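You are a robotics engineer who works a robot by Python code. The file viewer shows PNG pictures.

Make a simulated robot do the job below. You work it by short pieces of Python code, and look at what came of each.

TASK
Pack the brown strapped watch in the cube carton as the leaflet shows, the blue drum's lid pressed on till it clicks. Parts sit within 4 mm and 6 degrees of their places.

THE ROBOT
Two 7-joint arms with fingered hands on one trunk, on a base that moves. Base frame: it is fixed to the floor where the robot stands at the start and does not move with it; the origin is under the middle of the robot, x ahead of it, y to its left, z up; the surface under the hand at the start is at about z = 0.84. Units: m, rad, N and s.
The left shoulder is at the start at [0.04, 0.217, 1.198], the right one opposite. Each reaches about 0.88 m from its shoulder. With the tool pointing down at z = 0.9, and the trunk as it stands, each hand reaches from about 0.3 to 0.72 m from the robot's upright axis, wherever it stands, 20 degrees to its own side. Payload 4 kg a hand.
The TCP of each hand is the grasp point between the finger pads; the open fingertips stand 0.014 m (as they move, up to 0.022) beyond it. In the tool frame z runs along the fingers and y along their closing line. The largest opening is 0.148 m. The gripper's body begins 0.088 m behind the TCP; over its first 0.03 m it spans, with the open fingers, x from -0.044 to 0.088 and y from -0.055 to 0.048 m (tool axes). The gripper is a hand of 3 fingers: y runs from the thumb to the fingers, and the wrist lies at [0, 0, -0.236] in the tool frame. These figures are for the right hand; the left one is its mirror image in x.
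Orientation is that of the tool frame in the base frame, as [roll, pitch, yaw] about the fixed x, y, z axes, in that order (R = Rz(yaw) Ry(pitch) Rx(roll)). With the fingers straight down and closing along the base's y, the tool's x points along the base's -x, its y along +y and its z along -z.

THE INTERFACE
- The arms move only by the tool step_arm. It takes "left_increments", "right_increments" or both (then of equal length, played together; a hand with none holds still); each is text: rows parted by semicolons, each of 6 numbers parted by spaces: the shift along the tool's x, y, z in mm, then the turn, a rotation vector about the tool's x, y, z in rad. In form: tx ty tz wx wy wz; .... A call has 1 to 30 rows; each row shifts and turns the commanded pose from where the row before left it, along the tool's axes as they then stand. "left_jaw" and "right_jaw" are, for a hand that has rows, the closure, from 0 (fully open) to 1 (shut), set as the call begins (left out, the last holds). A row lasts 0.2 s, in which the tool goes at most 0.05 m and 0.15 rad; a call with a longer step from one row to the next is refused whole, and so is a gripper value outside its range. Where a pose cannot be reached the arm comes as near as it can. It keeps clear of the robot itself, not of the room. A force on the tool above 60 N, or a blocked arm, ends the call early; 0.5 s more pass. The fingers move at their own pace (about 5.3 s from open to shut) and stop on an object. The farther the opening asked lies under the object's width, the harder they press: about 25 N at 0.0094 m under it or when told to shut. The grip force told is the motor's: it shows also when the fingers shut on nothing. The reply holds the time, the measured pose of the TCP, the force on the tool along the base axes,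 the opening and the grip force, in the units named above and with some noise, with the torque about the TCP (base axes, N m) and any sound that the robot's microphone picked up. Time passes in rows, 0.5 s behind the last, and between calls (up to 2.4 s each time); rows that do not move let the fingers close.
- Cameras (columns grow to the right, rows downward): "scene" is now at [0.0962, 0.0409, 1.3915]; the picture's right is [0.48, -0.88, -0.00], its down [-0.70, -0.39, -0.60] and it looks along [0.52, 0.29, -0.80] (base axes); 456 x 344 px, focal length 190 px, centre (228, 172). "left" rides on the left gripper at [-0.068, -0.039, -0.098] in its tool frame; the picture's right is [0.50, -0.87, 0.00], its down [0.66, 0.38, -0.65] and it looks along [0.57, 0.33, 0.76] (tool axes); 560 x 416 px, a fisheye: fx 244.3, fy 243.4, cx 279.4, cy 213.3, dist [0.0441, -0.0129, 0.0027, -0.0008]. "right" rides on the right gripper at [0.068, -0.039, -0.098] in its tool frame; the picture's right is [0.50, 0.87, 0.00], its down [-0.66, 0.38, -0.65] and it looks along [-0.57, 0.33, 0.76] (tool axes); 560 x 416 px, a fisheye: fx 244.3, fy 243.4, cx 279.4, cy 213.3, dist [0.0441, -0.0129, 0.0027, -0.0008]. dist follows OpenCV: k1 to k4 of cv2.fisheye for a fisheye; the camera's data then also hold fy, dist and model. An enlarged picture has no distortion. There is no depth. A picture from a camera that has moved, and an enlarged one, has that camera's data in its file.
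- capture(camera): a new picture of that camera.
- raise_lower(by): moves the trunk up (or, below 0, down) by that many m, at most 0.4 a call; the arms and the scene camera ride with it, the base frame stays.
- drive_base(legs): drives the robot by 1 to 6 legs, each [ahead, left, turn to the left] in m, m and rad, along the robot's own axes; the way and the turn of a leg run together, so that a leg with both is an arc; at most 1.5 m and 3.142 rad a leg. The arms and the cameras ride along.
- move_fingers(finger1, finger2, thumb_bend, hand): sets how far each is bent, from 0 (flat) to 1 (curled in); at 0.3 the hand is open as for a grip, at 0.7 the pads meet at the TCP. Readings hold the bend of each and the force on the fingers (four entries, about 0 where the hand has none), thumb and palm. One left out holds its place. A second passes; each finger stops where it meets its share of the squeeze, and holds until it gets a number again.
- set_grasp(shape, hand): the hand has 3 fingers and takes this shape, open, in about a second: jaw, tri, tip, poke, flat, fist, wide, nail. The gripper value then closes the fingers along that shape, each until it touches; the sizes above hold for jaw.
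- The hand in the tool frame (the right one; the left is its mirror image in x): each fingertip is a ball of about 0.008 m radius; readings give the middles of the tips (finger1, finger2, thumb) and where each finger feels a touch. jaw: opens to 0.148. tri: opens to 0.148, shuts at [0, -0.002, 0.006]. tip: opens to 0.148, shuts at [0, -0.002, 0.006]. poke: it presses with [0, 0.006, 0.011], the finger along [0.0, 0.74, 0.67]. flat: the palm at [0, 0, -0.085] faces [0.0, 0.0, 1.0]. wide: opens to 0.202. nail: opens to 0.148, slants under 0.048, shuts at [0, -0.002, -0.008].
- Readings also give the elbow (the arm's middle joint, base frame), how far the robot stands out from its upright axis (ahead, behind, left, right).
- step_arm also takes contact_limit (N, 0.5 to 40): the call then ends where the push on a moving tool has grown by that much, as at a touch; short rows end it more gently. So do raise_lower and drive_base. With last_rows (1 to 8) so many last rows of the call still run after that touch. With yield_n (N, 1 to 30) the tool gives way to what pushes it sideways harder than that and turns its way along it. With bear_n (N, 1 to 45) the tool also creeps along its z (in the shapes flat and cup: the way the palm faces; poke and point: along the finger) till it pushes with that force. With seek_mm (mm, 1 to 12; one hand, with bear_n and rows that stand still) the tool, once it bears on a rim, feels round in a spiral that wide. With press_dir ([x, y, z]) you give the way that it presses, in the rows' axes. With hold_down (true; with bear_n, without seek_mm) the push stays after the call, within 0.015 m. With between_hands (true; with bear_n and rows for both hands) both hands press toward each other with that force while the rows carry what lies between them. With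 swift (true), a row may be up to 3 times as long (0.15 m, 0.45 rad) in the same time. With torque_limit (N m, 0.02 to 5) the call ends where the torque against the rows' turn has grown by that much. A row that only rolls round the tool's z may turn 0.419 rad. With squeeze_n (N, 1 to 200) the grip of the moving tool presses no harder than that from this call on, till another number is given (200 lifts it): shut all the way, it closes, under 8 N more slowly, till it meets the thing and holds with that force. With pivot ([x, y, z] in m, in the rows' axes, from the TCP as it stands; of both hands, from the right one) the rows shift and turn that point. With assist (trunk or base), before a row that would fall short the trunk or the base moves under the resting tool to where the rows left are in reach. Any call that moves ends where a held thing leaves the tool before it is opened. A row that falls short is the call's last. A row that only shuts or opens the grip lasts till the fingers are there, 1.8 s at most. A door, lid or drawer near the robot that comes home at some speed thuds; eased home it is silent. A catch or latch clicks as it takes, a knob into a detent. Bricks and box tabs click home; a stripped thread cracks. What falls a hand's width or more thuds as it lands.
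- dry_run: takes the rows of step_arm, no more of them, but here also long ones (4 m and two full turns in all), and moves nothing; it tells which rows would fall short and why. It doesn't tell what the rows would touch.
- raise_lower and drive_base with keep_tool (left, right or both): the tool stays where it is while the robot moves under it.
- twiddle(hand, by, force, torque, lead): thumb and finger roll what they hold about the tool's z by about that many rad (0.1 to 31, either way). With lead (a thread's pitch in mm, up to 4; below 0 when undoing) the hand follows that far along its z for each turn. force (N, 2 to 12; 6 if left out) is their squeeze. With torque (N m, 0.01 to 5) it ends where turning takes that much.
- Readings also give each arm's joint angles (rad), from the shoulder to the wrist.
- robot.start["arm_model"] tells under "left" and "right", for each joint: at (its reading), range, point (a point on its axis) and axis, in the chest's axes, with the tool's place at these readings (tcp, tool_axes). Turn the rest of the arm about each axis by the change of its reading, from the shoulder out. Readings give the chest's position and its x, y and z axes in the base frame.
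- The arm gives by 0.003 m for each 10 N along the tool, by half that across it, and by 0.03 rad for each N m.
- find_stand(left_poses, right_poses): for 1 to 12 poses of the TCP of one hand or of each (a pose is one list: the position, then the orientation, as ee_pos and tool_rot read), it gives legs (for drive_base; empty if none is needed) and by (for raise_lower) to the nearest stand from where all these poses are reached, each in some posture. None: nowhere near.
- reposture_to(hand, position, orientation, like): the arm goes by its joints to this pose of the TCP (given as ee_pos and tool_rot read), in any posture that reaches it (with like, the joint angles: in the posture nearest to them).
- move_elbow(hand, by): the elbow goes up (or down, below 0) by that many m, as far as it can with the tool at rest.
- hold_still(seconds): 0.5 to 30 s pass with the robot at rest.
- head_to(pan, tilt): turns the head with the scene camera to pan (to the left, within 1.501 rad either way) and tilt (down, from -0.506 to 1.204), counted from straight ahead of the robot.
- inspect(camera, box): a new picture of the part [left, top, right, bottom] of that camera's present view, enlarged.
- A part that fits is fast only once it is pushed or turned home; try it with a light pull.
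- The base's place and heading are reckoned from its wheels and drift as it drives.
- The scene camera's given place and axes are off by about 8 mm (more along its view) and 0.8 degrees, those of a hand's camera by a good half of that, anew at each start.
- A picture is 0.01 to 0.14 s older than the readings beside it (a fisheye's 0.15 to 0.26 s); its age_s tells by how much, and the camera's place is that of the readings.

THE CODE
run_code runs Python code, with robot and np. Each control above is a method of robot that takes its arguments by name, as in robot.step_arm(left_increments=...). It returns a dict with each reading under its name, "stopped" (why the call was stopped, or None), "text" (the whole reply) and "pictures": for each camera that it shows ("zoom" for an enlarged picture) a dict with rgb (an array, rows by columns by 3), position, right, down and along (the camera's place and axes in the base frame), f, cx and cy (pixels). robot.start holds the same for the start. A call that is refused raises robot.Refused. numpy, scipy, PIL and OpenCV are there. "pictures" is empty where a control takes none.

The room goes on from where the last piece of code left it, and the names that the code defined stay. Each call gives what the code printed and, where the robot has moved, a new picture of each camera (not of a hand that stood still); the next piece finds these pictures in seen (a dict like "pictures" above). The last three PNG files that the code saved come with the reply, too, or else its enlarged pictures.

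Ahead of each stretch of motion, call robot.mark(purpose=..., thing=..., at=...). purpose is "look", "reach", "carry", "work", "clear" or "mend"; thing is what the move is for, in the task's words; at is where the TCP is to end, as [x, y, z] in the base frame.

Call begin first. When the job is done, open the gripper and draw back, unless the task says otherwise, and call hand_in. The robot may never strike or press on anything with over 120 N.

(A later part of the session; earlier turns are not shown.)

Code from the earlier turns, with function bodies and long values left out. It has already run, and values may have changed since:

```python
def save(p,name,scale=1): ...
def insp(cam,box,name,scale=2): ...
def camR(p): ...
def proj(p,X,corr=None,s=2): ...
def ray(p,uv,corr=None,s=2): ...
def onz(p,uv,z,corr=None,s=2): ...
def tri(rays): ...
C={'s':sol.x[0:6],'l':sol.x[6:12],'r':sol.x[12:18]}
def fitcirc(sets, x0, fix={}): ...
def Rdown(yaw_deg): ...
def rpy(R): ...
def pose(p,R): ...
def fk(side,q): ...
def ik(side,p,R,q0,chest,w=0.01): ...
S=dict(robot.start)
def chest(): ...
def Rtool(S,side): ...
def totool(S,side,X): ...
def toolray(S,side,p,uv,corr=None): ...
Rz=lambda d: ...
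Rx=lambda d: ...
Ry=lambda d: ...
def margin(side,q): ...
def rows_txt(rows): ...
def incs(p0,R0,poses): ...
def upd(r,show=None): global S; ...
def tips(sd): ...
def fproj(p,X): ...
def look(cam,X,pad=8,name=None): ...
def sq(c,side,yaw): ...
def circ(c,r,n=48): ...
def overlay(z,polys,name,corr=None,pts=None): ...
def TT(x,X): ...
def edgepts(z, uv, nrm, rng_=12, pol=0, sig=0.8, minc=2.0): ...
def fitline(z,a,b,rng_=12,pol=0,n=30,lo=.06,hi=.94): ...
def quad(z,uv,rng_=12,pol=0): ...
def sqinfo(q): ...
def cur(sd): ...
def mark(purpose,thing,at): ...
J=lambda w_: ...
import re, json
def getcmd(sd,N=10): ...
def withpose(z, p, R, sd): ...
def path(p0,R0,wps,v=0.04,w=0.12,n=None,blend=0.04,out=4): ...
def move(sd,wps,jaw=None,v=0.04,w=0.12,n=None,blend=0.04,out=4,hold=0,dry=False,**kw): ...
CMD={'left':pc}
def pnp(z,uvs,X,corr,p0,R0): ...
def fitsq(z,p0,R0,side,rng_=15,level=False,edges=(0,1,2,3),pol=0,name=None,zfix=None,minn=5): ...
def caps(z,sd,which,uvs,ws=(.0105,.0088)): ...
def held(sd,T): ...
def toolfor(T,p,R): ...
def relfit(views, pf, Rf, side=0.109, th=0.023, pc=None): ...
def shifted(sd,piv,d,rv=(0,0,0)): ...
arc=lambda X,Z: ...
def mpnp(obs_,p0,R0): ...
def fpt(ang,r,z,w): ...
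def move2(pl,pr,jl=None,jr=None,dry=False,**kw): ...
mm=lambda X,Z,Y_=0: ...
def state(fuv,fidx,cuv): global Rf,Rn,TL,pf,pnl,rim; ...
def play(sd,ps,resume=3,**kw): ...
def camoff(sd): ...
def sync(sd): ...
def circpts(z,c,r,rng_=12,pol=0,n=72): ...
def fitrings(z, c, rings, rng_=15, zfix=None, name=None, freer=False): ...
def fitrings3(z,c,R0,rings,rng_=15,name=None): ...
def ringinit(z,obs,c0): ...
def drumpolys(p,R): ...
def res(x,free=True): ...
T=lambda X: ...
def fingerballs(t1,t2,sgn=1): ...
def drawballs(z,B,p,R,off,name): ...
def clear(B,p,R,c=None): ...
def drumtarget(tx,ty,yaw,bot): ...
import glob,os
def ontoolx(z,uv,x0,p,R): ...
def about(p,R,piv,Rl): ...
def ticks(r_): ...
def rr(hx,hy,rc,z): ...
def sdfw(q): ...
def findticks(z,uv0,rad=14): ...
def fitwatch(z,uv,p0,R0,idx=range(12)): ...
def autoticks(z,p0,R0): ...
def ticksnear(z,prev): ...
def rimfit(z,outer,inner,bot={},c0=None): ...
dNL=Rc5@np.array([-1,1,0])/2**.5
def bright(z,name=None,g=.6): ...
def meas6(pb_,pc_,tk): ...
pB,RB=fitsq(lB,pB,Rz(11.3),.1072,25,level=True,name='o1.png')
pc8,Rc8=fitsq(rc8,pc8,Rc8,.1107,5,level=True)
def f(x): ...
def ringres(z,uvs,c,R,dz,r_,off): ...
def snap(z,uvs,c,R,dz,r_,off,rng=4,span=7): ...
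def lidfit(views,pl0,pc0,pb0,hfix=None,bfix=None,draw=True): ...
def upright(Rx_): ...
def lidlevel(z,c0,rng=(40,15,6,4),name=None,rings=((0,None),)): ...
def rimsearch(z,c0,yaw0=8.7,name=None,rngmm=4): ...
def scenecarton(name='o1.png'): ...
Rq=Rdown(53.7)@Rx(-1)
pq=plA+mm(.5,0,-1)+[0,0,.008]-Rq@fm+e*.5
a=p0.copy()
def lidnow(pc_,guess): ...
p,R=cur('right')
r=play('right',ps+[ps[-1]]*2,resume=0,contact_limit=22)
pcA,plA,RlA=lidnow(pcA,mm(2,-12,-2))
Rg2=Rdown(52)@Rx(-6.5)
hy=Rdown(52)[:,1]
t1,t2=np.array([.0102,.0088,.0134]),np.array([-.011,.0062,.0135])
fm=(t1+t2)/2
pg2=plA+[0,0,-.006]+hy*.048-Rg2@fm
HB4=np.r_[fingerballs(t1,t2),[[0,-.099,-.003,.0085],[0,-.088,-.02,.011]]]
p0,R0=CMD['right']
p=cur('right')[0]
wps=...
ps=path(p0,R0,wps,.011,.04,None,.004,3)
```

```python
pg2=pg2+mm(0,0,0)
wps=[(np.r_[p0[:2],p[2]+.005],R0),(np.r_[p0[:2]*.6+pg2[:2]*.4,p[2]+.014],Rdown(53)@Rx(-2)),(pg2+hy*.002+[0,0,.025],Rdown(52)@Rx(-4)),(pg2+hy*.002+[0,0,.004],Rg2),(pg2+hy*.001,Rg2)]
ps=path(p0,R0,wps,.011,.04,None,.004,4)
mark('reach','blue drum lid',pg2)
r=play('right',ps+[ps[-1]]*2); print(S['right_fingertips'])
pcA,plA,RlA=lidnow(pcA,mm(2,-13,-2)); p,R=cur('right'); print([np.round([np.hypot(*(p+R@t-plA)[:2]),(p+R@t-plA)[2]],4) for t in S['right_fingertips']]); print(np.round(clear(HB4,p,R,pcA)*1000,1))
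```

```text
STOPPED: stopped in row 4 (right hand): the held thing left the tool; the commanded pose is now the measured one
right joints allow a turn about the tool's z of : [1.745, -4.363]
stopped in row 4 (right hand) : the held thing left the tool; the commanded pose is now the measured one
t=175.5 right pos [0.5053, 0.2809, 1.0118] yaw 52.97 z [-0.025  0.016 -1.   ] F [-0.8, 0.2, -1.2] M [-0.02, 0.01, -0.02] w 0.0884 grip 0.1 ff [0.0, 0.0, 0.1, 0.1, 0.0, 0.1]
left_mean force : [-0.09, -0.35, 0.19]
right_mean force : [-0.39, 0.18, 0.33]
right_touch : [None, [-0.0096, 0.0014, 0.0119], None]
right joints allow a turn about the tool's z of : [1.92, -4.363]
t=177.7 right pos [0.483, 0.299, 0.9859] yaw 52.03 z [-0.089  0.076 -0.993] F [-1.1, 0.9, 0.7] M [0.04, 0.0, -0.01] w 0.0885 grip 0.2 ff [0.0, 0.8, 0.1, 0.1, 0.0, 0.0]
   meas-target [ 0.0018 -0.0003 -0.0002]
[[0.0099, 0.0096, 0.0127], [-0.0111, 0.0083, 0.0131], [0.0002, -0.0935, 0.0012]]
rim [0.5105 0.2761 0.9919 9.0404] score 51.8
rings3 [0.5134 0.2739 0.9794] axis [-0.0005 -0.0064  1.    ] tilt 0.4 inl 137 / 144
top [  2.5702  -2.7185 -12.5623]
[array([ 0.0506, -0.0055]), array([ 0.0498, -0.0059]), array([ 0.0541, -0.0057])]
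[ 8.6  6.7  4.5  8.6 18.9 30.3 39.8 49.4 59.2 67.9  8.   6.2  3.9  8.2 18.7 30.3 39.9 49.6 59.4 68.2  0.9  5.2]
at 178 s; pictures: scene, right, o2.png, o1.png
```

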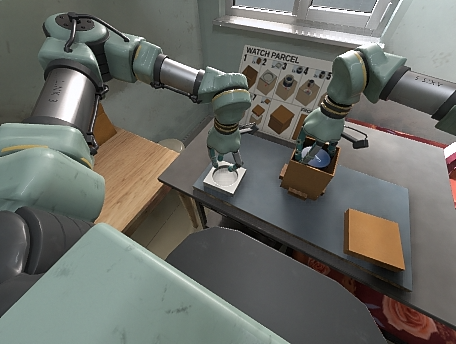

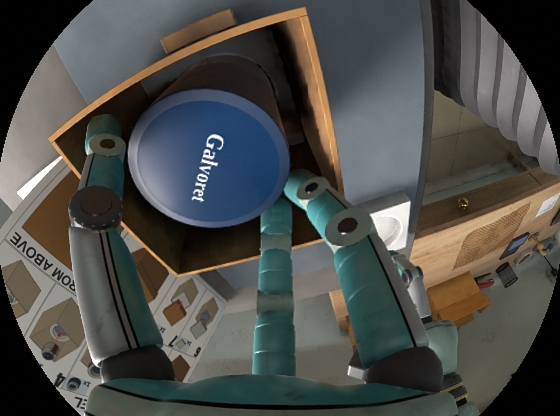

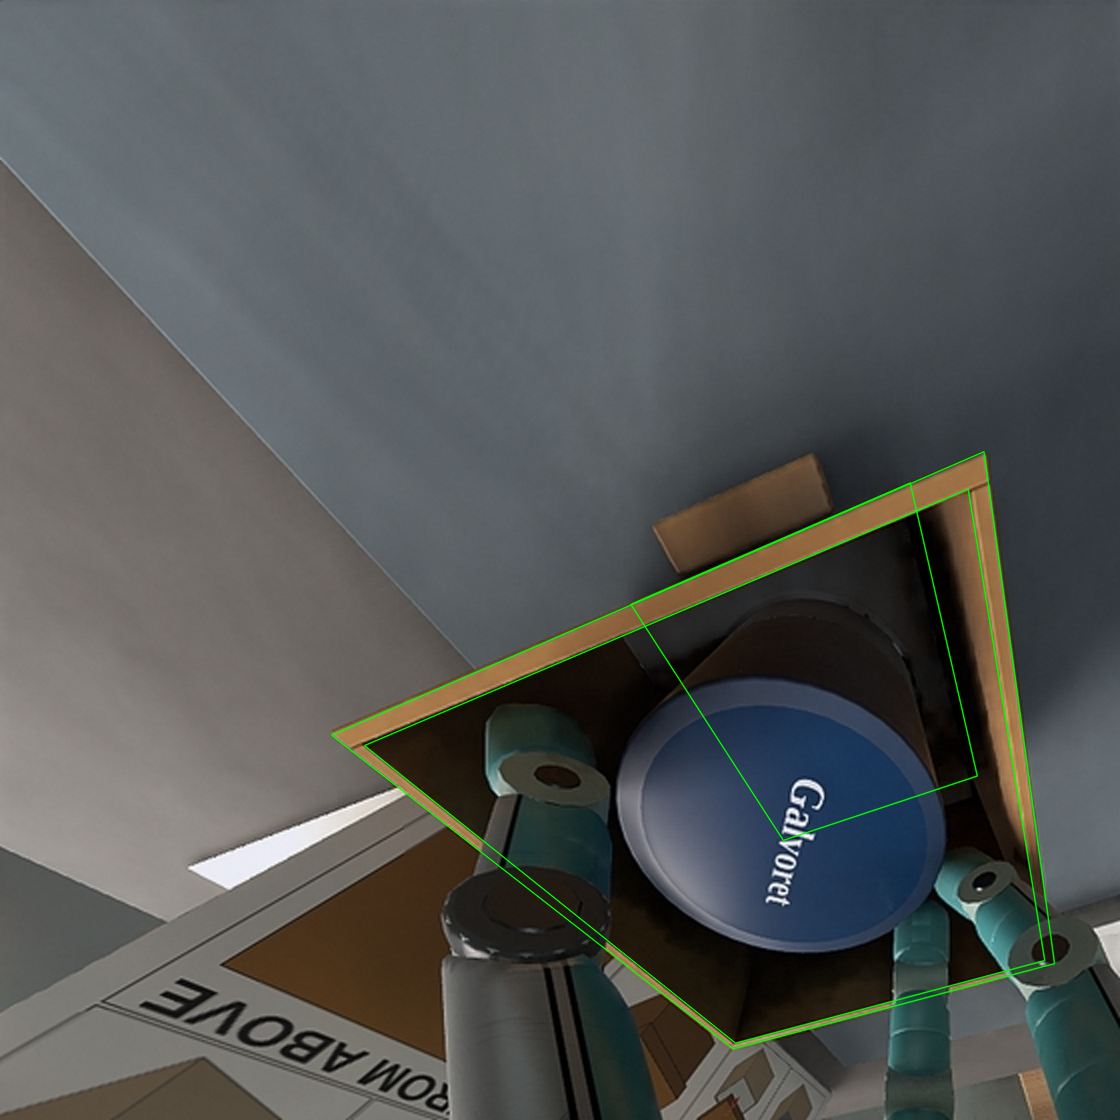

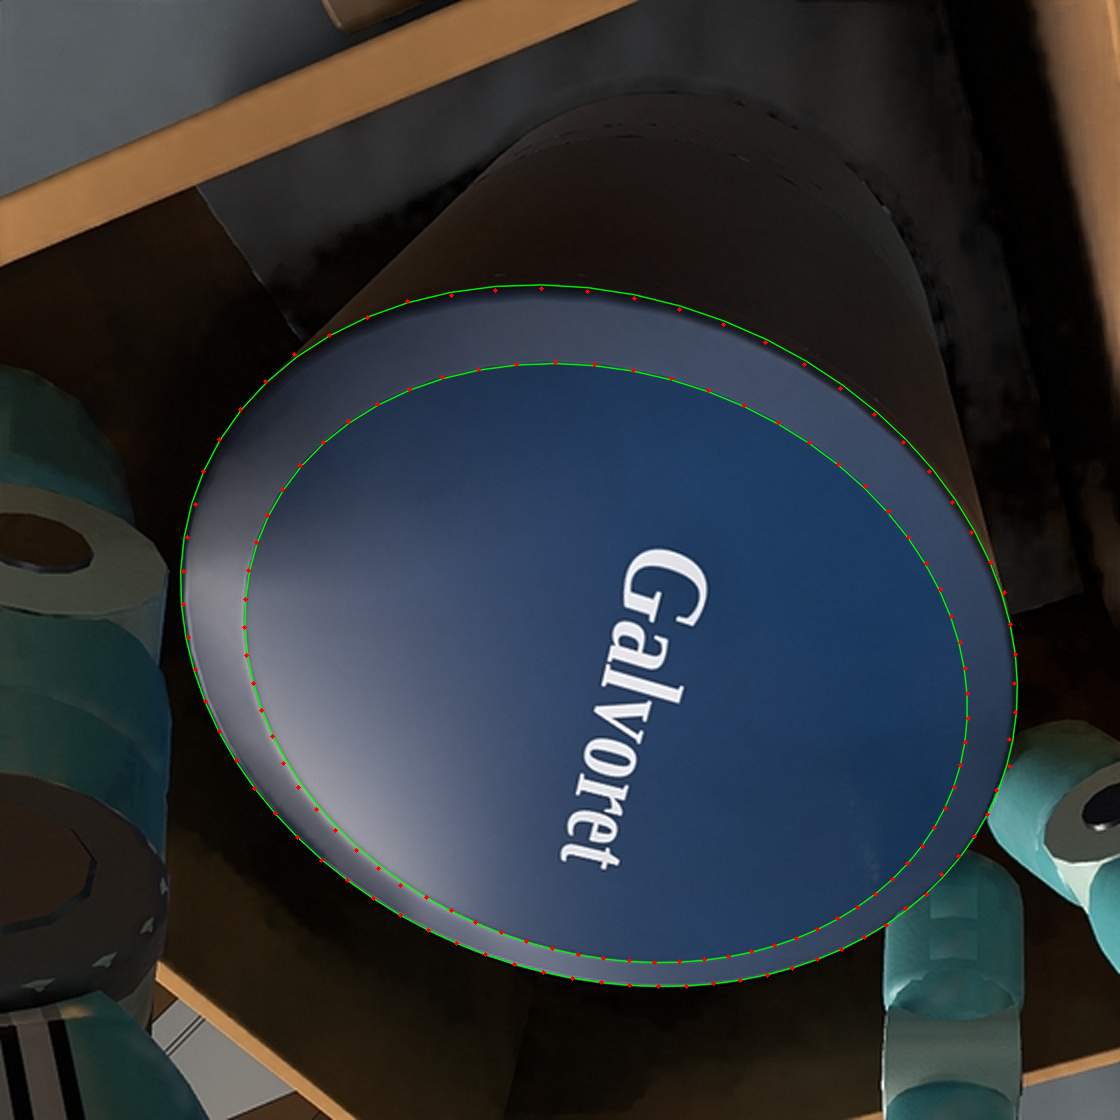

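```python
zb0=insp('right',[190,35,310,135],'zb.png'); zb0['cam']='r'; os.remove('zb.png')
mark('work','blue drum lid',CMD['right'][0]+dNL*.002+[0,0,.004])
r=upd(robot.move_fingers(thumb_bend=0.322,hand='right'),'right'); print(S['right_fingertips'])
p0,R0=CMD['right']; ps=path(p0,R0,[(p0+[0,0,.003],R0),(p0+dNL*.002+[0,0,.0045],R0)],n=4,blend=.001,out=0)
r=play('right',ps+[ps[-1]]*3,resume=0); print(S['right_fingertips'])
pcA,plA,RlA=lidnow(pcA,mm(0,-9,0)); p,R=cur('right'); print(RlA[:,2]@Rc8,np.round(clear(HB4,p,R,pcA)*1000,1)); os.remove('o2.png')
zb=insp('right',[190,35,310,135],'zb.png'); zb['cam']='r'; bright(zb,'zb.png',.45); bright(zb0,'zb0.png',.45)
```

```text
left_mean force : [-0.04, 0.05, -0.25]
right_mean force : [0.4, -0.3, 0.84]
right_touch : [[0.0083, 0.0028, 0.0112], [-0.0099, 0.0031, 0.0138], [0.0004, -0.078, 0.0]]
t=178.8 right pos [0.4835, 0.2985, 0.9862] yaw 51.92 z [-0.085  0.073 -0.994] F [-0.6, -1.3, 1.2] M [-0.06, -0.06, 0.01] w 0.0829 grip 2.2 ff [0.4, 1.2, 0.0, 0.1, 2.8, 0.0]
[[0.01, 0.0099, 0.0128], [-0.0106, 0.0092, 0.0142], [-0.0002, -0.088, 0.0052]]
STOPPED: stopped in row 7 (right hand): the held thing left the tool; the commanded pose is now the measured one
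left_mean force : [0.22, -0.15, 0.07]
right_mean force : [-0.28, 0.33, -0.43]
right_touch : [None, [-0.0088, 0.0018, 0.0126], [0.0003, -0.0794, 0.0062]]
right joints allow a turn about the tool's z of : [1.92, -4.363]
stopped in row 7 (right hand) : the held thing left the tool; the commanded pose is now the measured one
t=180.5 right pos [0.4823, 0.2999, 0.9913] yaw 52.02 z [-0.088  0.073 -0.993] F [0.3, -0.4, 0.8] M [-0.05, -0.09, 0.01] w 0.0812 grip 1.3 ff [0.2, 1.1, 0.1, 0.0, 1.6, 0.0]
   meas-target [ 0.0027 -0.0005  0.0007]
[[0.01, 0.0099, 0.0128], [-0.0118, 0.0073, 0.0146], [0.0001, -0.0867, 0.0036]]
rim [0.5107 0.2766 0.9933 8.7869] score 53.2
rings3 [0.512  0.2767 0.9819] axis [ 0.0135 -0.0286  0.9995] tilt 1.8 inl 142 / 144
top [  1.3098  -0.1385 -11.384 ]
[ 0.009  -0.0303  0.9995] [ 7.6  5.7  4.3 12.1 23.5 35.2 44.8 54.5 64.3 73.1  5.4  3.5  2.3 11.  23.  35.  44.8 54.6 64.5 73.4  3.4  9.3]
at 180 s; pictures: scene, right, o1.png, zb.png, zb0.png
```

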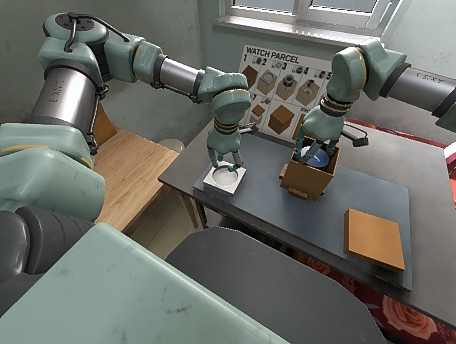

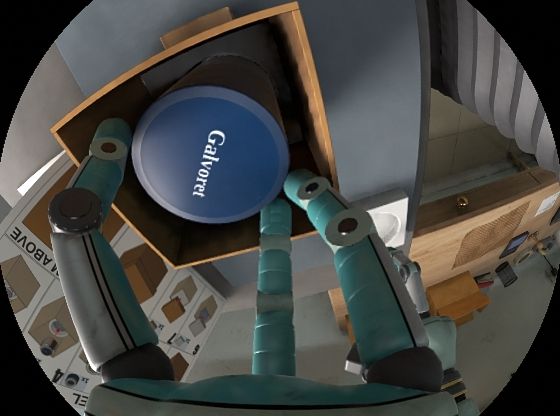

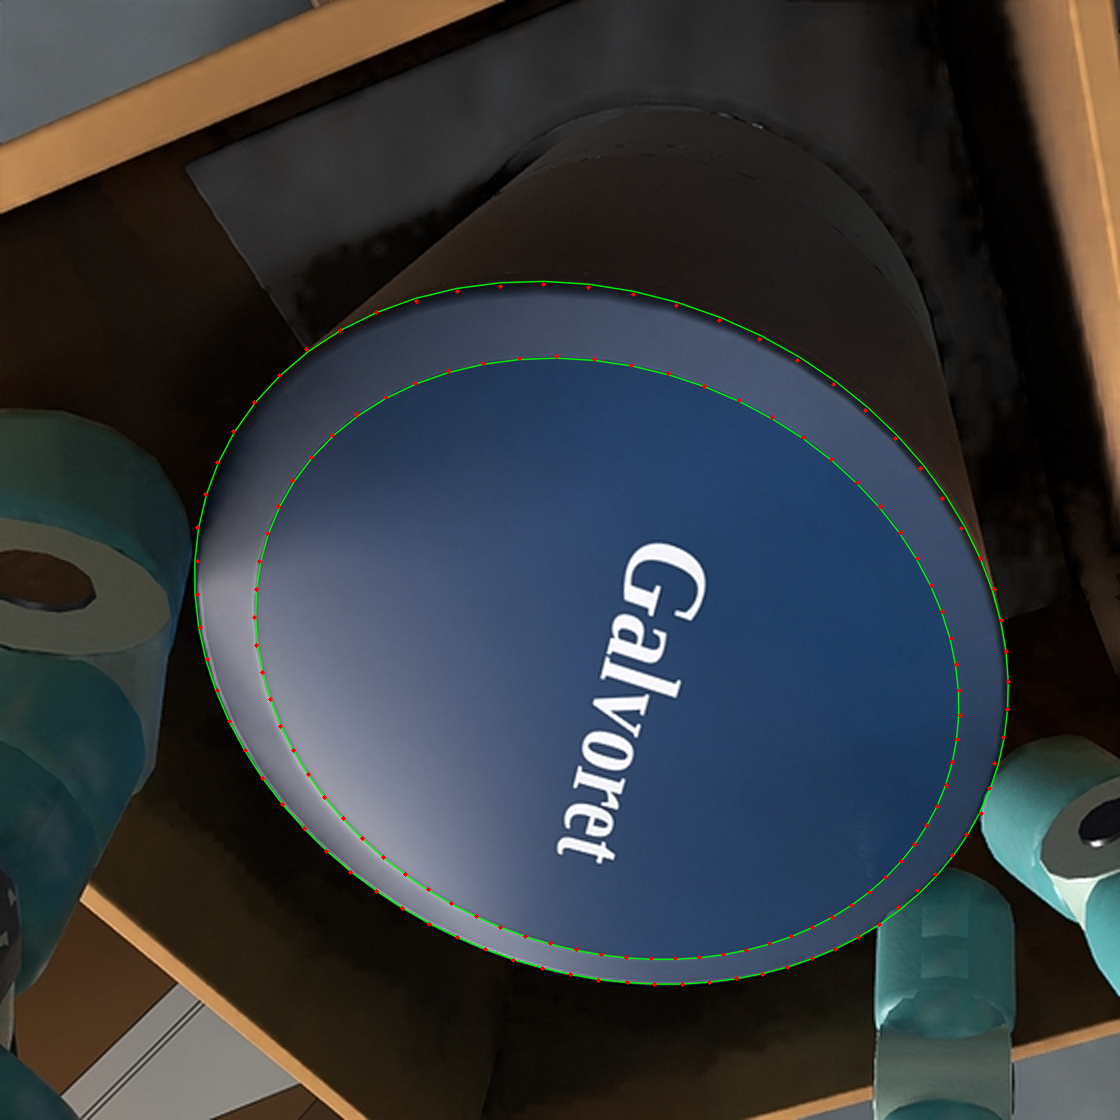

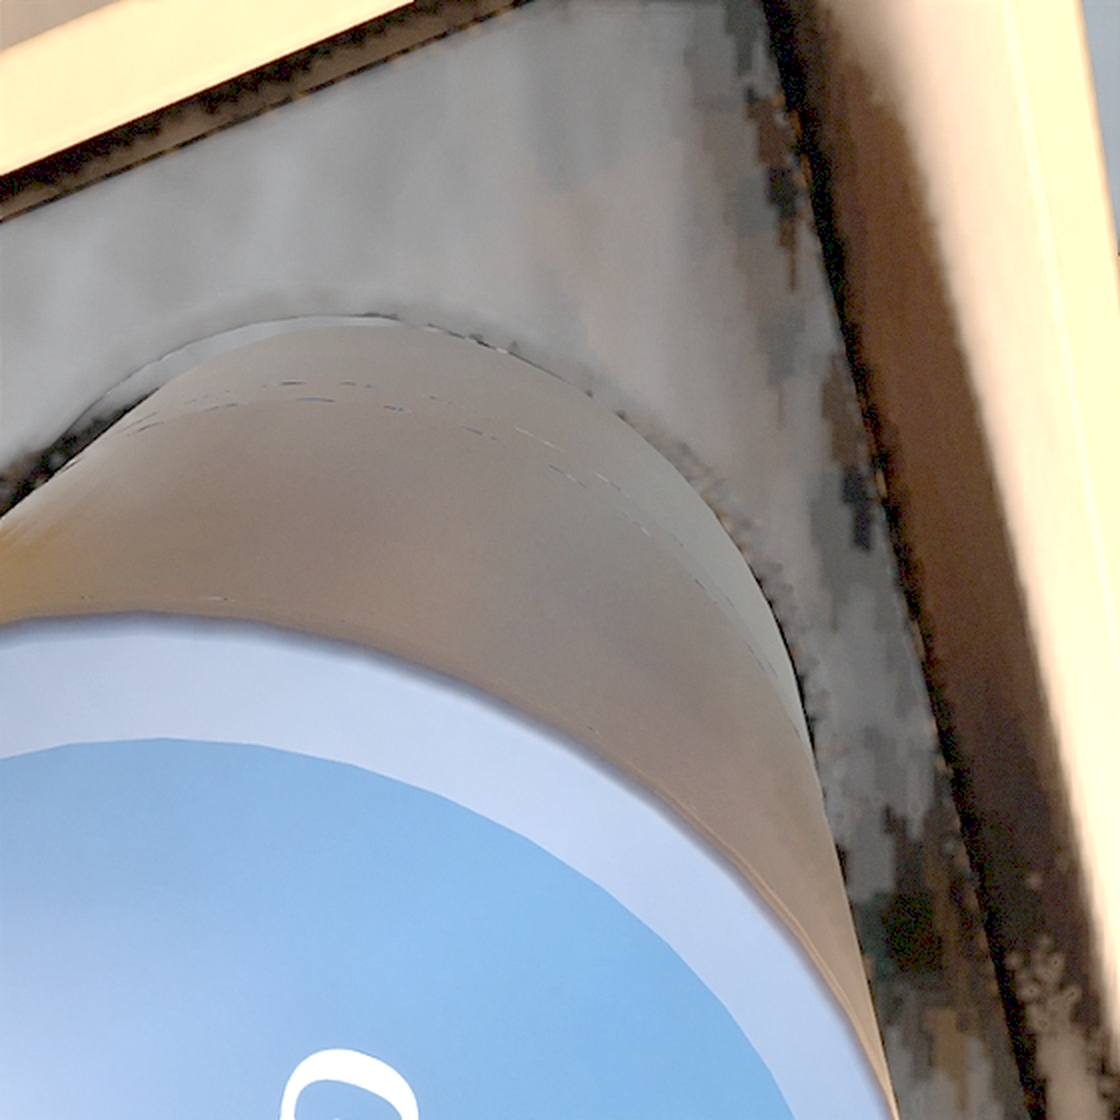

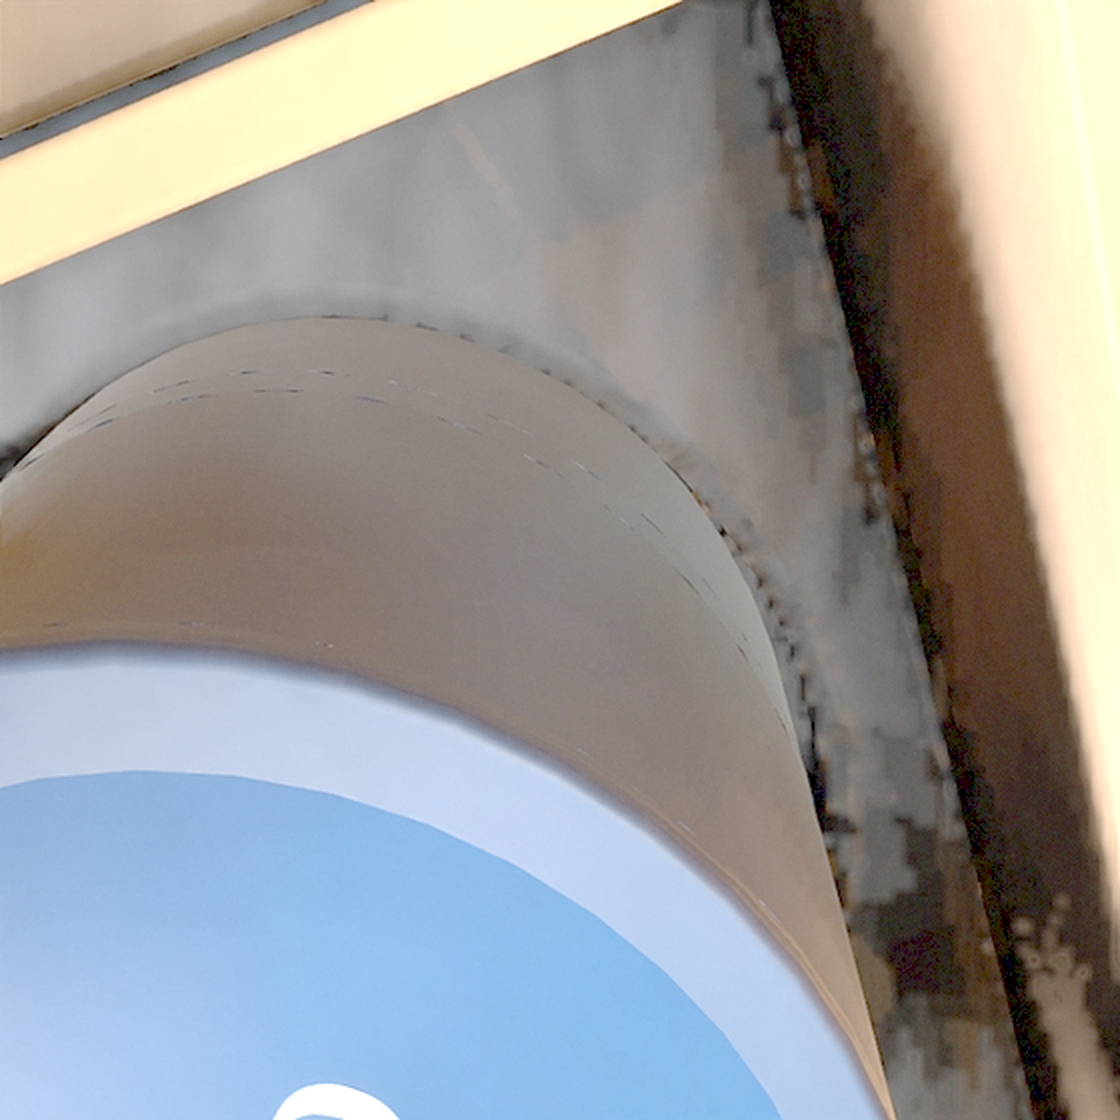

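```python
p0,R0=CMD['right']; mark('clear','blue drum lid',p0+[0,0,.04])
r=play('right',path(p0,R0,[(p0-[0,0,.0025],R0)],n=2,blend=0,out=0),resume=0)
r=upd(robot.move_fingers(thumb_bend=0.24,hand='right'),'right'); print(S['right_fingertips'])
pcA,plA,RlA=lidnow(pcA,mm(1,-13,0)); print(RlA[:,2]@Rc8)
sync('left'); lB=look('left',sq(pB,.1072,11.3),10); pB2,RB2=fitsq(lB,pB-[.002,0,.004],RB,.1072,25,level=True,name='o3.png')
```

```text
right_touch : [[0.0079, 0.0036, 0.0127], [-0.0139, 0.0071, 0.009], [0.0005, -0.0782, 0.0037]]
right joints allow a turn about the tool's z of : [1.92, -4.363]
t=181.5 right pos [0.4807, 0.3013, 0.99] yaw 52.02 z [-0.088  0.073 -0.993] F [0.4, 0.1, 3.1] M [0.01, -0.1, 0.0] w 0.0811 grip 4.0 ff [0.6, 3.4, 0.1, 0.1, 2.0, 0.1]
   meas-target [-0.0016  0.0014  0.0012]
left_mean force : [-0.11, 0.08, -0.1]
right_mean force : [-0.13, -0.31, 1.48]
right_touch : [None, [-0.024, 0.016, 0.0], None]
t=182.4 right pos [0.4809, 0.3018, 0.9888] yaw 52.02 z [-0.09   0.074 -0.993] F [-0.8, -0.1, 0.9] M [0.0, 0.0, 0.02] w 0.0913 grip 0.5 ff [0.1, 1.1, 0.1, 0.0, 0.0, 0.1]
[[0.0095, 0.0089, 0.014], [-0.0113, 0.0068, 0.0129], [-0.0004, -0.0948, 0.0003]]
rim [0.5097 0.277  0.9928 8.5383] score 52.7
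rings3 [0.5107 0.2766 0.9805] axis [-0.0004 -0.0064  1.    ] tilt 0.4 inl 137 / 144
top [  0.9006  -0.5315 -12.3395]
[-0.0014 -0.0062  1.    ]
sq [0.357  0.4912 0.8834] rpy [ 0.   0.  11.4] rms 0.65 [(0, 24), (1, 40), (2, 39), (3, 22)]
at 182 s; pictures: scene, right, o2.png, o1.png, o3.png
```

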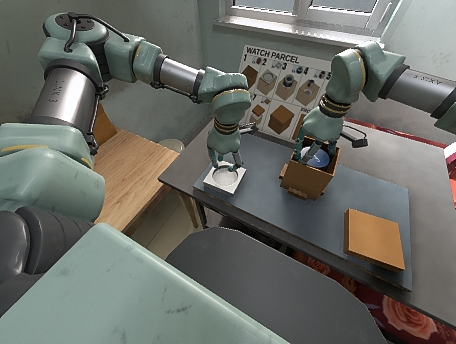

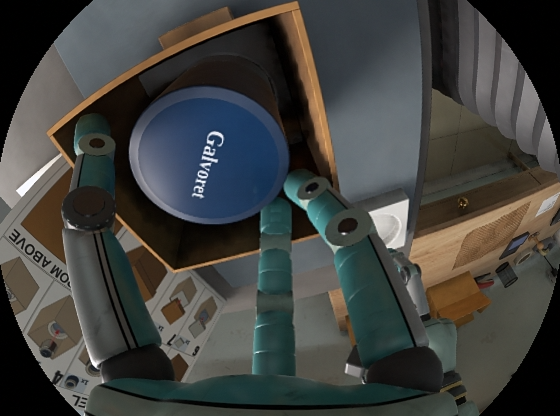

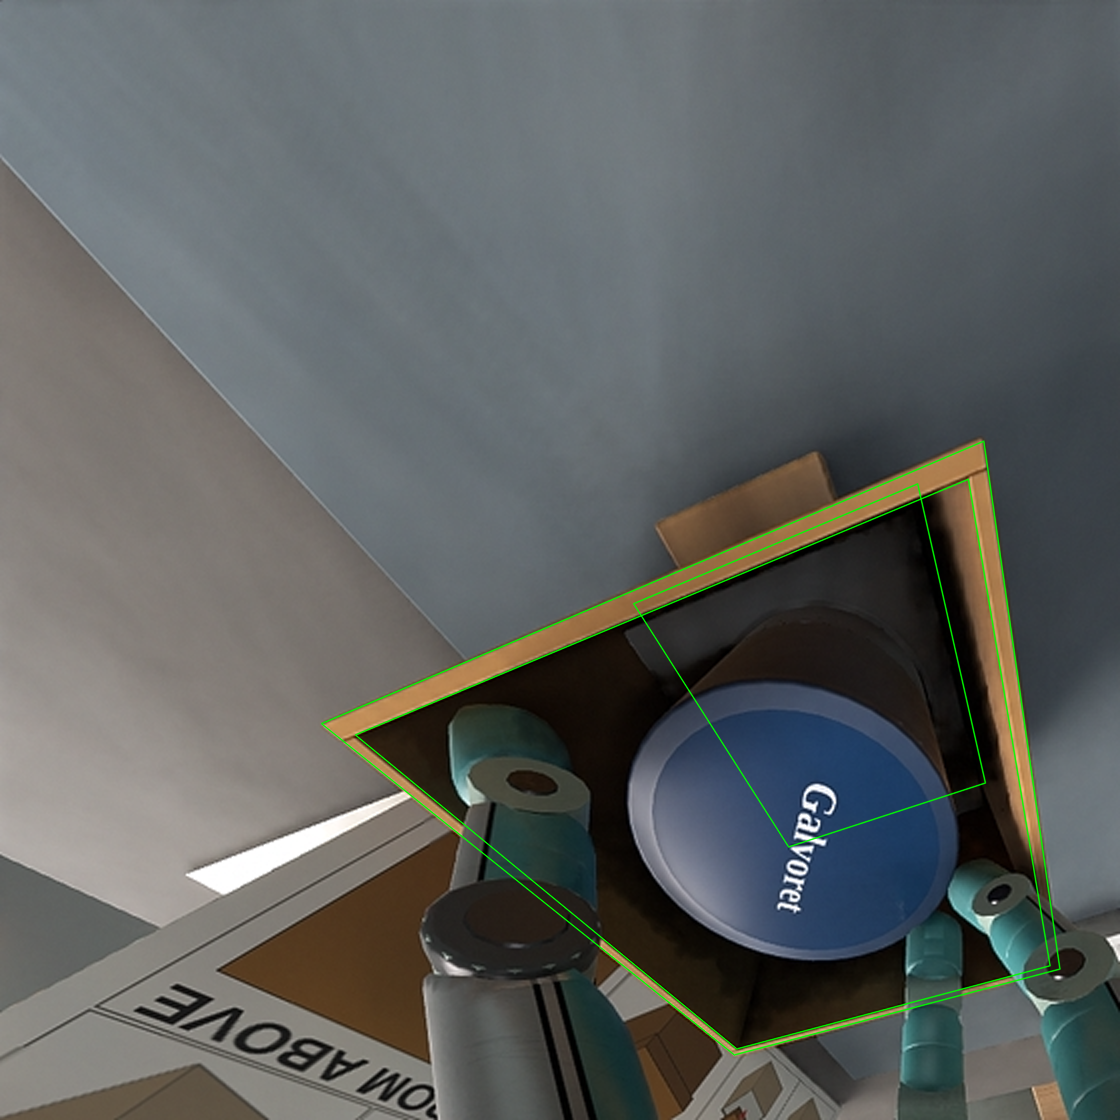

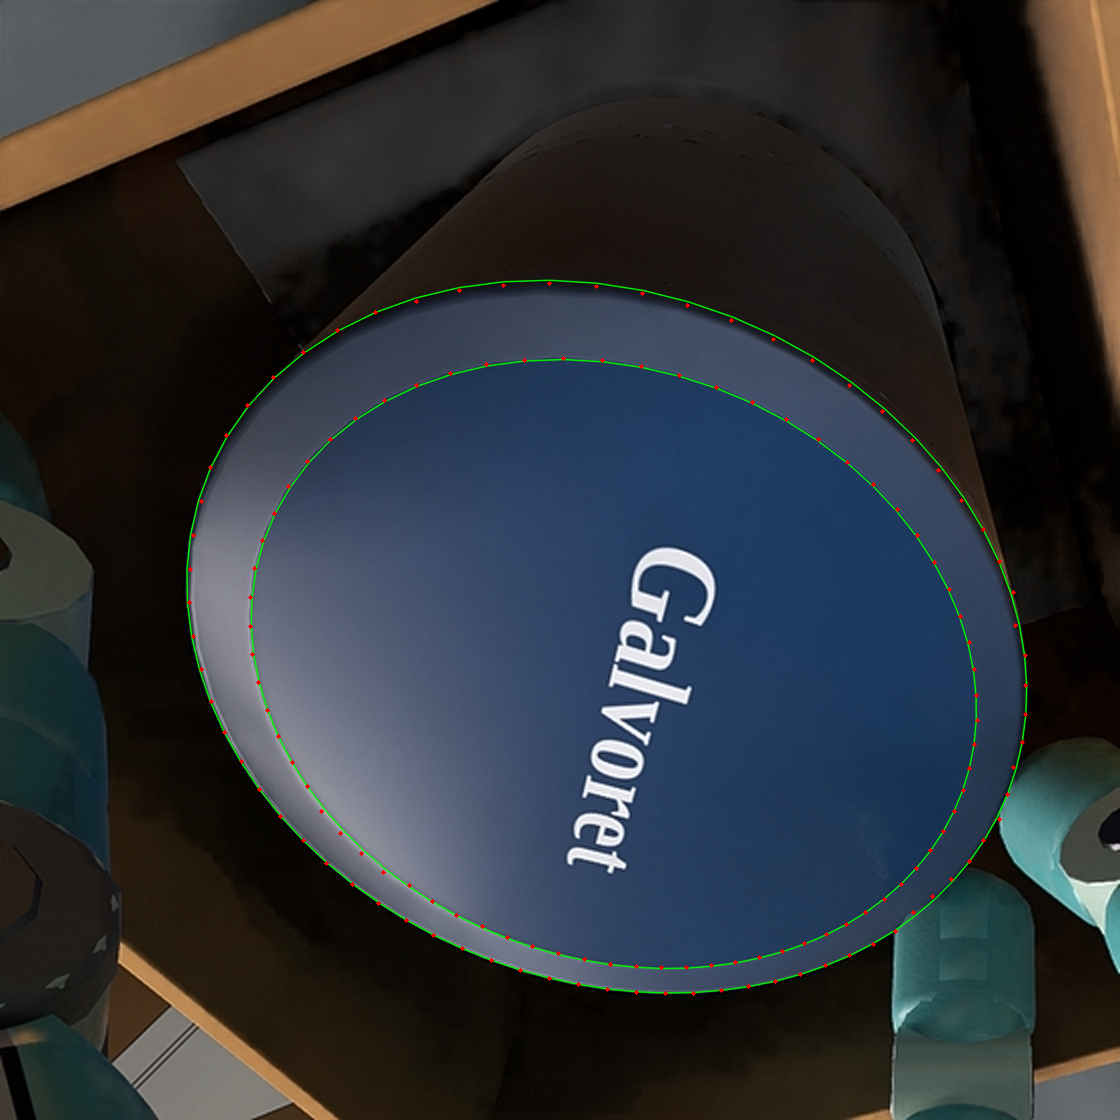

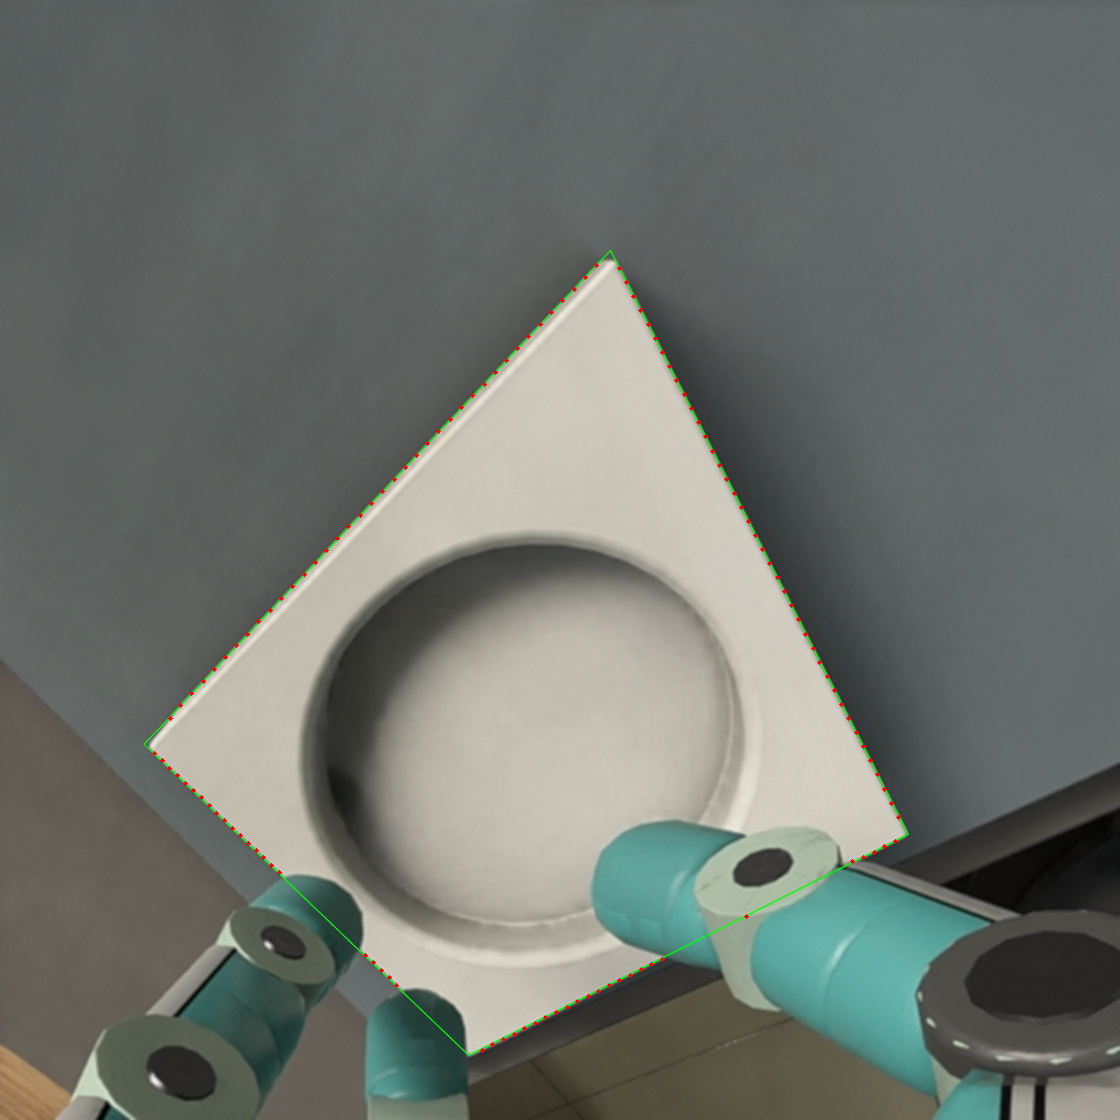

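```python
cc=ray(lB,(0,0),C['l'])[0]; pBt=cc+(pB2-cc)*(.8815-cc[2])/(pB2[2]-cc[2]); print(pBt)
RB=Rz(11.4); RgB=Rdown(0)@Rx(-8.5)
pgB=pBt-[0,0,.005]-RgB@np.array([-.003,-.0195,.011]); print(pgB,CMD['left'][0]-cur('left')[0])
print([np.round([np.hypot(*(pgB+RgB@t-pBt)[:2]),(pgB+RgB@t-pBt)[2]],4) for t in S['left_fingertips']+[[0,-.055,.005]]])
FT=(RgB.T@(pBt+RgB[:,1]*[1,1,0]*-.008-pgB),RgB.T@RB)     # foam's recess face in left tool, after the thumb has pulled it
Hd=Rz(8.54); ph=np.array([-.0369,.1998,0])+Hd@np.array([.46,.03,1.13])
RF=Hd@Rx(-90)                     # foam frame at hand-over (z = recess side, toward the left)
pLh,RLh=toolfor(FT,ph,RF)
def rightfor(pf,Rf,gap=0):
    R=Rf@Rx(180)@Rdown(0); return pf-Rf[:,2]*.023-R@np.array([0,-.005,.002+gap]),R
pRh,RRh=rightfor(ph,RF,.045); print(pLh,RLh[:,2],pRh,RRh[:,2],RRh[:,1])
p0,R0=CMD['right']
pr_=[(p0+[0,0,.004],R0)]+path(p0+[0,0,.004],R0,[(p0+[0,0,.05],R0),(pRh,RRh)],.03,.14,None,.02,4)
print(len(pr_),robot.dry_run(right_increments=rows_txt(incs(p0,R0,pr_)))['text'])
pl0,Rl0=CMD['left']
pl2=path(pgB,RgB,[(pgB+[0,0,.05],RgB),(pgB+[.01,-.03,.19],Hd@Rx(-35)@Hd.T@RgB),(pLh,RLh)],.035,.13,None,.03,4)
print(len(pl2),robot.dry_run(left_increments=rows_txt(incs(pl0,Rl0,[(pgB,RgB)]+pl2)))['text'])
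FC=np.r_[sq([0,0,0],.1072,0),sq([0,0,-.023],.1072,0)]
def cartdist(X):
    q=(X-pcA)@Rc8; d=np.c_[np.abs(q[:,:2])-.0583,q[:,2]]; return np.linalg.norm(np.maximum(d,0),axis=1).min()
print(np.round([cartdist(FC@(R_@FT[1]).T+q+R_@FT[0]) for q,R_ in pl2],3))
print(np.round([cartdist(HB4[:,:3]@R_.T+q) for q,R_ in pr_],3))
```

```text
[0.3562 0.4917 0.8815]
[0.3532 0.5093 0.8903] [ 0.0011  0.0003 -0.0019]
[array([ 0.0324, -0.004 ]), array([ 0.0323, -0.0052]), array([ 0.0189, -0.0015]), array([ 0.0361, -0.0043])]
[0.4143 0.3068 1.1043] [ 0.1758 -0.9737 -0.1449] [0.4239 0.2286 1.135 ] [-0.1485  0.9889  0.    ] [ 0. -0.  1.]
18 every row is in reach
right fingertips at the last pose, as now bent (base frame): [[0.411, 0.241, 1.144], [0.432, 0.244, 1.142], [0.423, 0.23, 1.04]]
17 every row is in reach
left fingertips at the last pose, as now bent (base frame): [[0.43, 0.296, 1.094], [0.404, 0.292, 1.092], [0.407, 0.295, 1.14]]
[0.119 0.118 0.111 0.102 0.097 0.11  0.127 0.134 0.121 0.098 0.079 0.07  0.073 0.078 0.081 0.083 0.084]
[0.    0.    0.02  0.036 0.032 0.029 0.027 0.025 0.024 0.023 0.024 0.026 0.03  0.039 0.046 0.051 0.054 0.055]
at 182 s; pictures: scene
```

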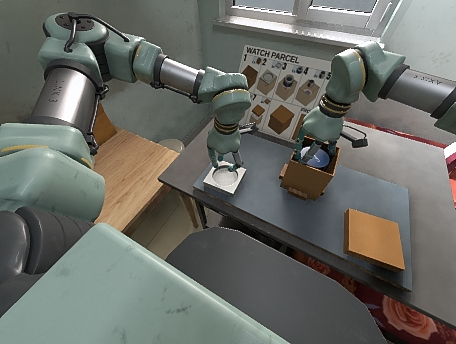

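```python
def play2(pl_,pr_,**kw):
    n=max(len(pl_),len(pr_)); pl_=list(pl_)+[pl_[-1]]*(n-len(pl_)); pr_=list(pr_)+[pr_[-1]]*(n-len(pr_))
    for k in range(3):
        for sd in('left','right'):
            if CMD.get(sd) is None: CMD[sd]=getcmd(sd)
        r=move2(pl_,pr_,**kw); st=r.get('stopped')
        if st and 'held thing' in st and kw.get('resume',True) and RESUME in st:
            k=int(re.search(r'row (\d+)',st).group(1)); k=max(0,min(k-1,len(pl_)-1)); pl_,pr_=pl_[k:],pr_[k:]
        else: break
    return r
RESUME='right hand'
pr_=[(p0+[0,0,.004],R0)]+path(p0+[0,0,.004],R0,[(p0+[0,0,.065],R0),(pRh,RRh)],.03,.14,None,.02,4)
tgt=np.r_[pgB[:2]+[.0005,0],.889]
pl_=path(pl0,Rl0,[(tgt+[0,0,.014],RgB),(tgt,RgB)],n=len(pr_)-4,blend=.005,out=5)
mark('reach','second foam',tgt)
r=play2(pl_,pr_); print(S['left_fingertips'])
r=upd(robot.move_fingers(thumb_bend=0.42,hand='left'),'left'); print(S['left_fingertips'])
r=upd(robot.set_grasp(shape='jaw',hand='right'),['left','right']); print(S['left_fingertips'],S['right_fingertips'])
sync('left'); sync('right')
sB=look('scene',np.r_[sq(pBt,.125,11),sq(pBt+[0,0,.03],.11,11),sq(pBt-[0,0,.025],.125,11)],3,'sB.png')
zc_=scenecarton('o3.png')
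```

```text
left joints allow a turn about the tool's z of : [2.269, -4.363]
right joints allow a turn about the tool's z of : [2.618, -4.887]
t=187.3 left pos [0.3528, 0.5104, 0.8915] yaw -0.08 z [ 0.001  0.152 -0.988] F [0.5, -0.3, 0.3] M [0.01, -0.02, 0.0] w 0.0373 grip 0.0 ff [0.0, 0.1, 0.0, 0.0, 0.0, 0.0]
t=187.3 right pos [0.423, 0.2297, 1.1354] yaw -33.83 z [-0.146  0.989 -0.002] F [0.4, 0.0, -0.2] M [0.02, 0.02, 0.01] w 0.0892 grip 0.2 ff [0.0, 0.0, 0.0, 0.1, 0.1, 0.0]
   rows 18 [-0.0009  0.0011  0.0025] [-0.0009  0.0011  0.0004]
[[-0.0128, 0.0112, 0.0146], [0.014, 0.0076, 0.0153], [0.0003, -0.0374, 0.0048]]
left_mean force : [-0.04, 0.06, 0.15]
left_touch : [[-0.0171, 0.0182, 0.0165], [0.0184, 0.015, 0.0158], [-0.0003, -0.0638, 0.0031]]
right_mean force : [-0.16, -0.04, 0.18]
t=188.5 left pos [0.3525, 0.5108, 0.8914] yaw -0.07 z [ 0.002  0.152 -0.988] F [-0.3, -0.1, 1.0] M [-0.06, 0.02, -0.02] w 0.0531 grip 1.8 ff [0.9, 0.4, 0.0, 0.0, 1.8, 0.0]
[[-0.0135, 0.0094, 0.0135], [0.014, 0.0076, 0.0153], [0.0002, -0.0567, 0.0032]]
left_touch : [[-0.0174, 0.0173, 0.0165], [0.0173, 0.0151, 0.0155], [-0.0004, -0.0635, 0.0034]]
t=189.4 left pos [0.3525, 0.5107, 0.8916] yaw 0.00 z [ 0.004  0.151 -0.989] F [0.1, -0.1, 0.8] M [-0.12, -0.01, 0.01] w 0.0529 grip 1.3 ff [0.9, 0.4, 0.0, 0.1, 1.8, 0.0]
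t=189.4 right pos [0.4227, 0.2297, 1.1351] yaw -33.83 z [-0.146  0.989 -0.002] F [-0.4, 0.1, -0.2] M [0.02, -0.02, 0.06] w 0.1477 grip 0.1 ff [0.0, 0.0, 0.0, 0.0, 0.0, 0.1]
[[-0.0135, 0.0094, 0.0135], [0.014, 0.0076, 0.0153], [0.0006, -0.0557, 0.0045]] [[0.0686, 0.0389, 0.0077], [-0.0689, 0.0388, 0.0073], [0.0005, -0.0838, 0.006]]
rim [0.5088 0.2757 0.9903 9.1045] score 58.9
at 189 s; pictures: scene, right, left, sB.png, o3.png
```

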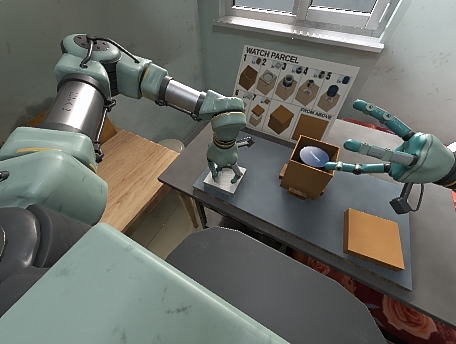

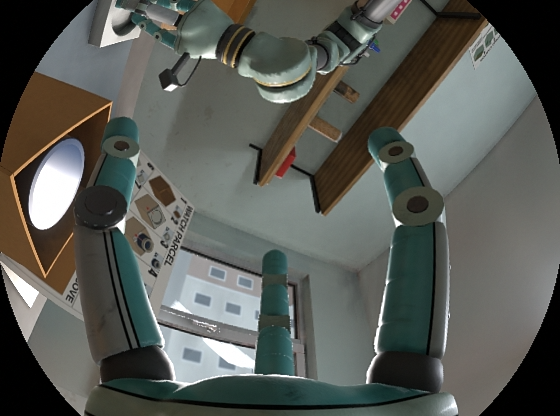

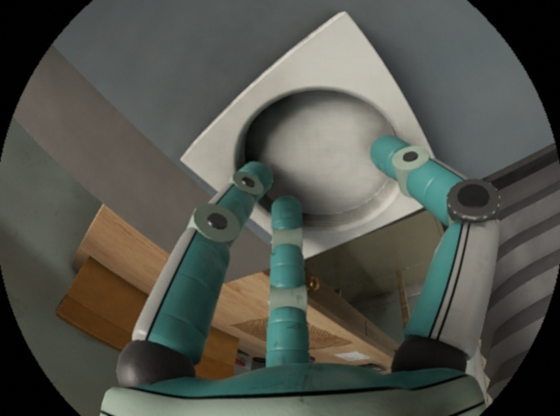

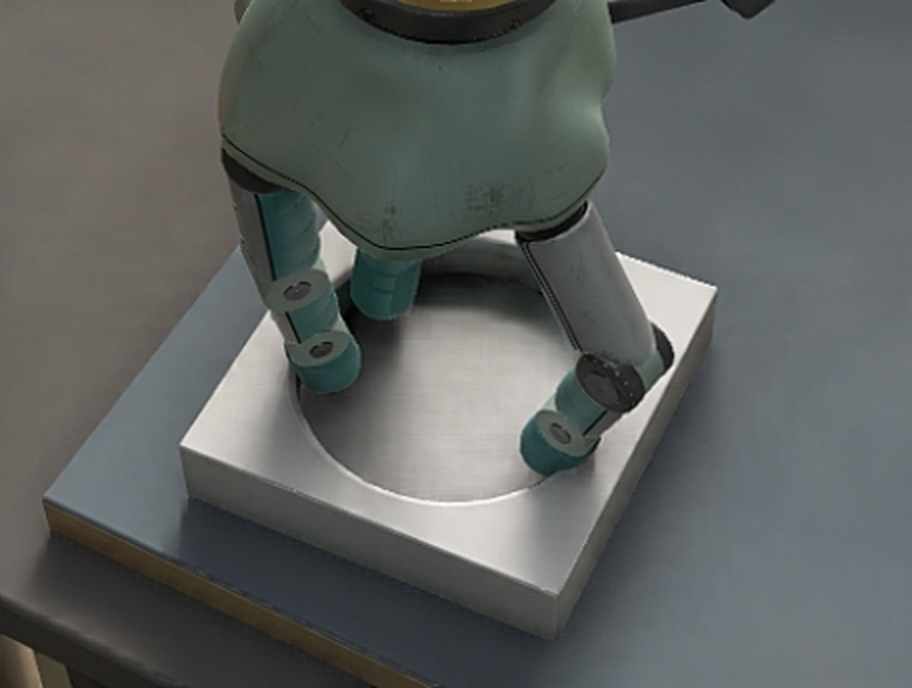

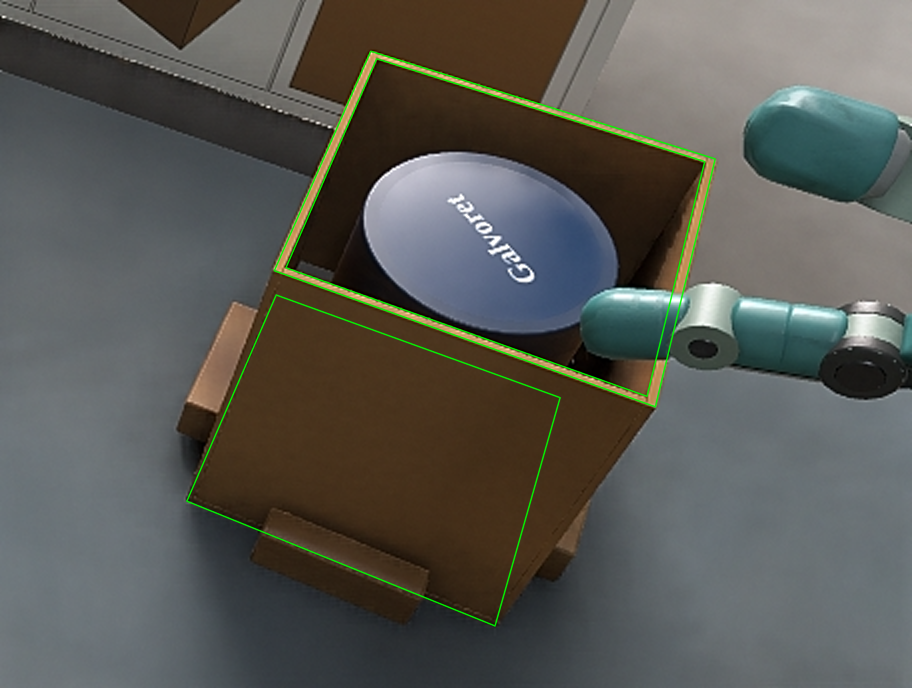

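```python
lB=look('left',sq(pBt-[0,.004,0],.108,11.3),6)
for side in(.1072,.1085):
    pB3,RB3=fitsq(lB,pBt-[0,.004,0],RB,side,25,level=True,name='o3.png')
    p,R=cur('left'); print([np.round([np.hypot(*(p+R@t-pB3)[:2]),(p+R@t-pB3)[2]],4) for t in S['left_fingertips']+S['left_touch']])
```

```text
sq [0.3575 0.4904 0.8821] rpy [ 0.    0.   12.02] rms 0.41 [(0, 33), (1, 35), (2, 38), (3, 22)]
[array([ 0.0317, -0.0027]), array([ 0.0341, -0.0047]), array([ 0.0357, -0.0037]), array([ 0.0408, -0.0045]), array([ 0.0422, -0.0038]), array([ 0.0434, -0.0038])]
sq [0.3567 0.4908 0.8809] rpy [ 0.    0.   12.01] rms 0.39 [(0, 32), (1, 36), (2, 38), (3, 22)]
[array([ 0.0316, -0.0015]), array([ 0.0334, -0.0035]), array([ 0.036 , -0.0024]), array([ 0.0407, -0.0032]), array([ 0.0415, -0.0026]), array([ 0.0437, -0.0025])]
at 189 s; pictures: o3.png
```

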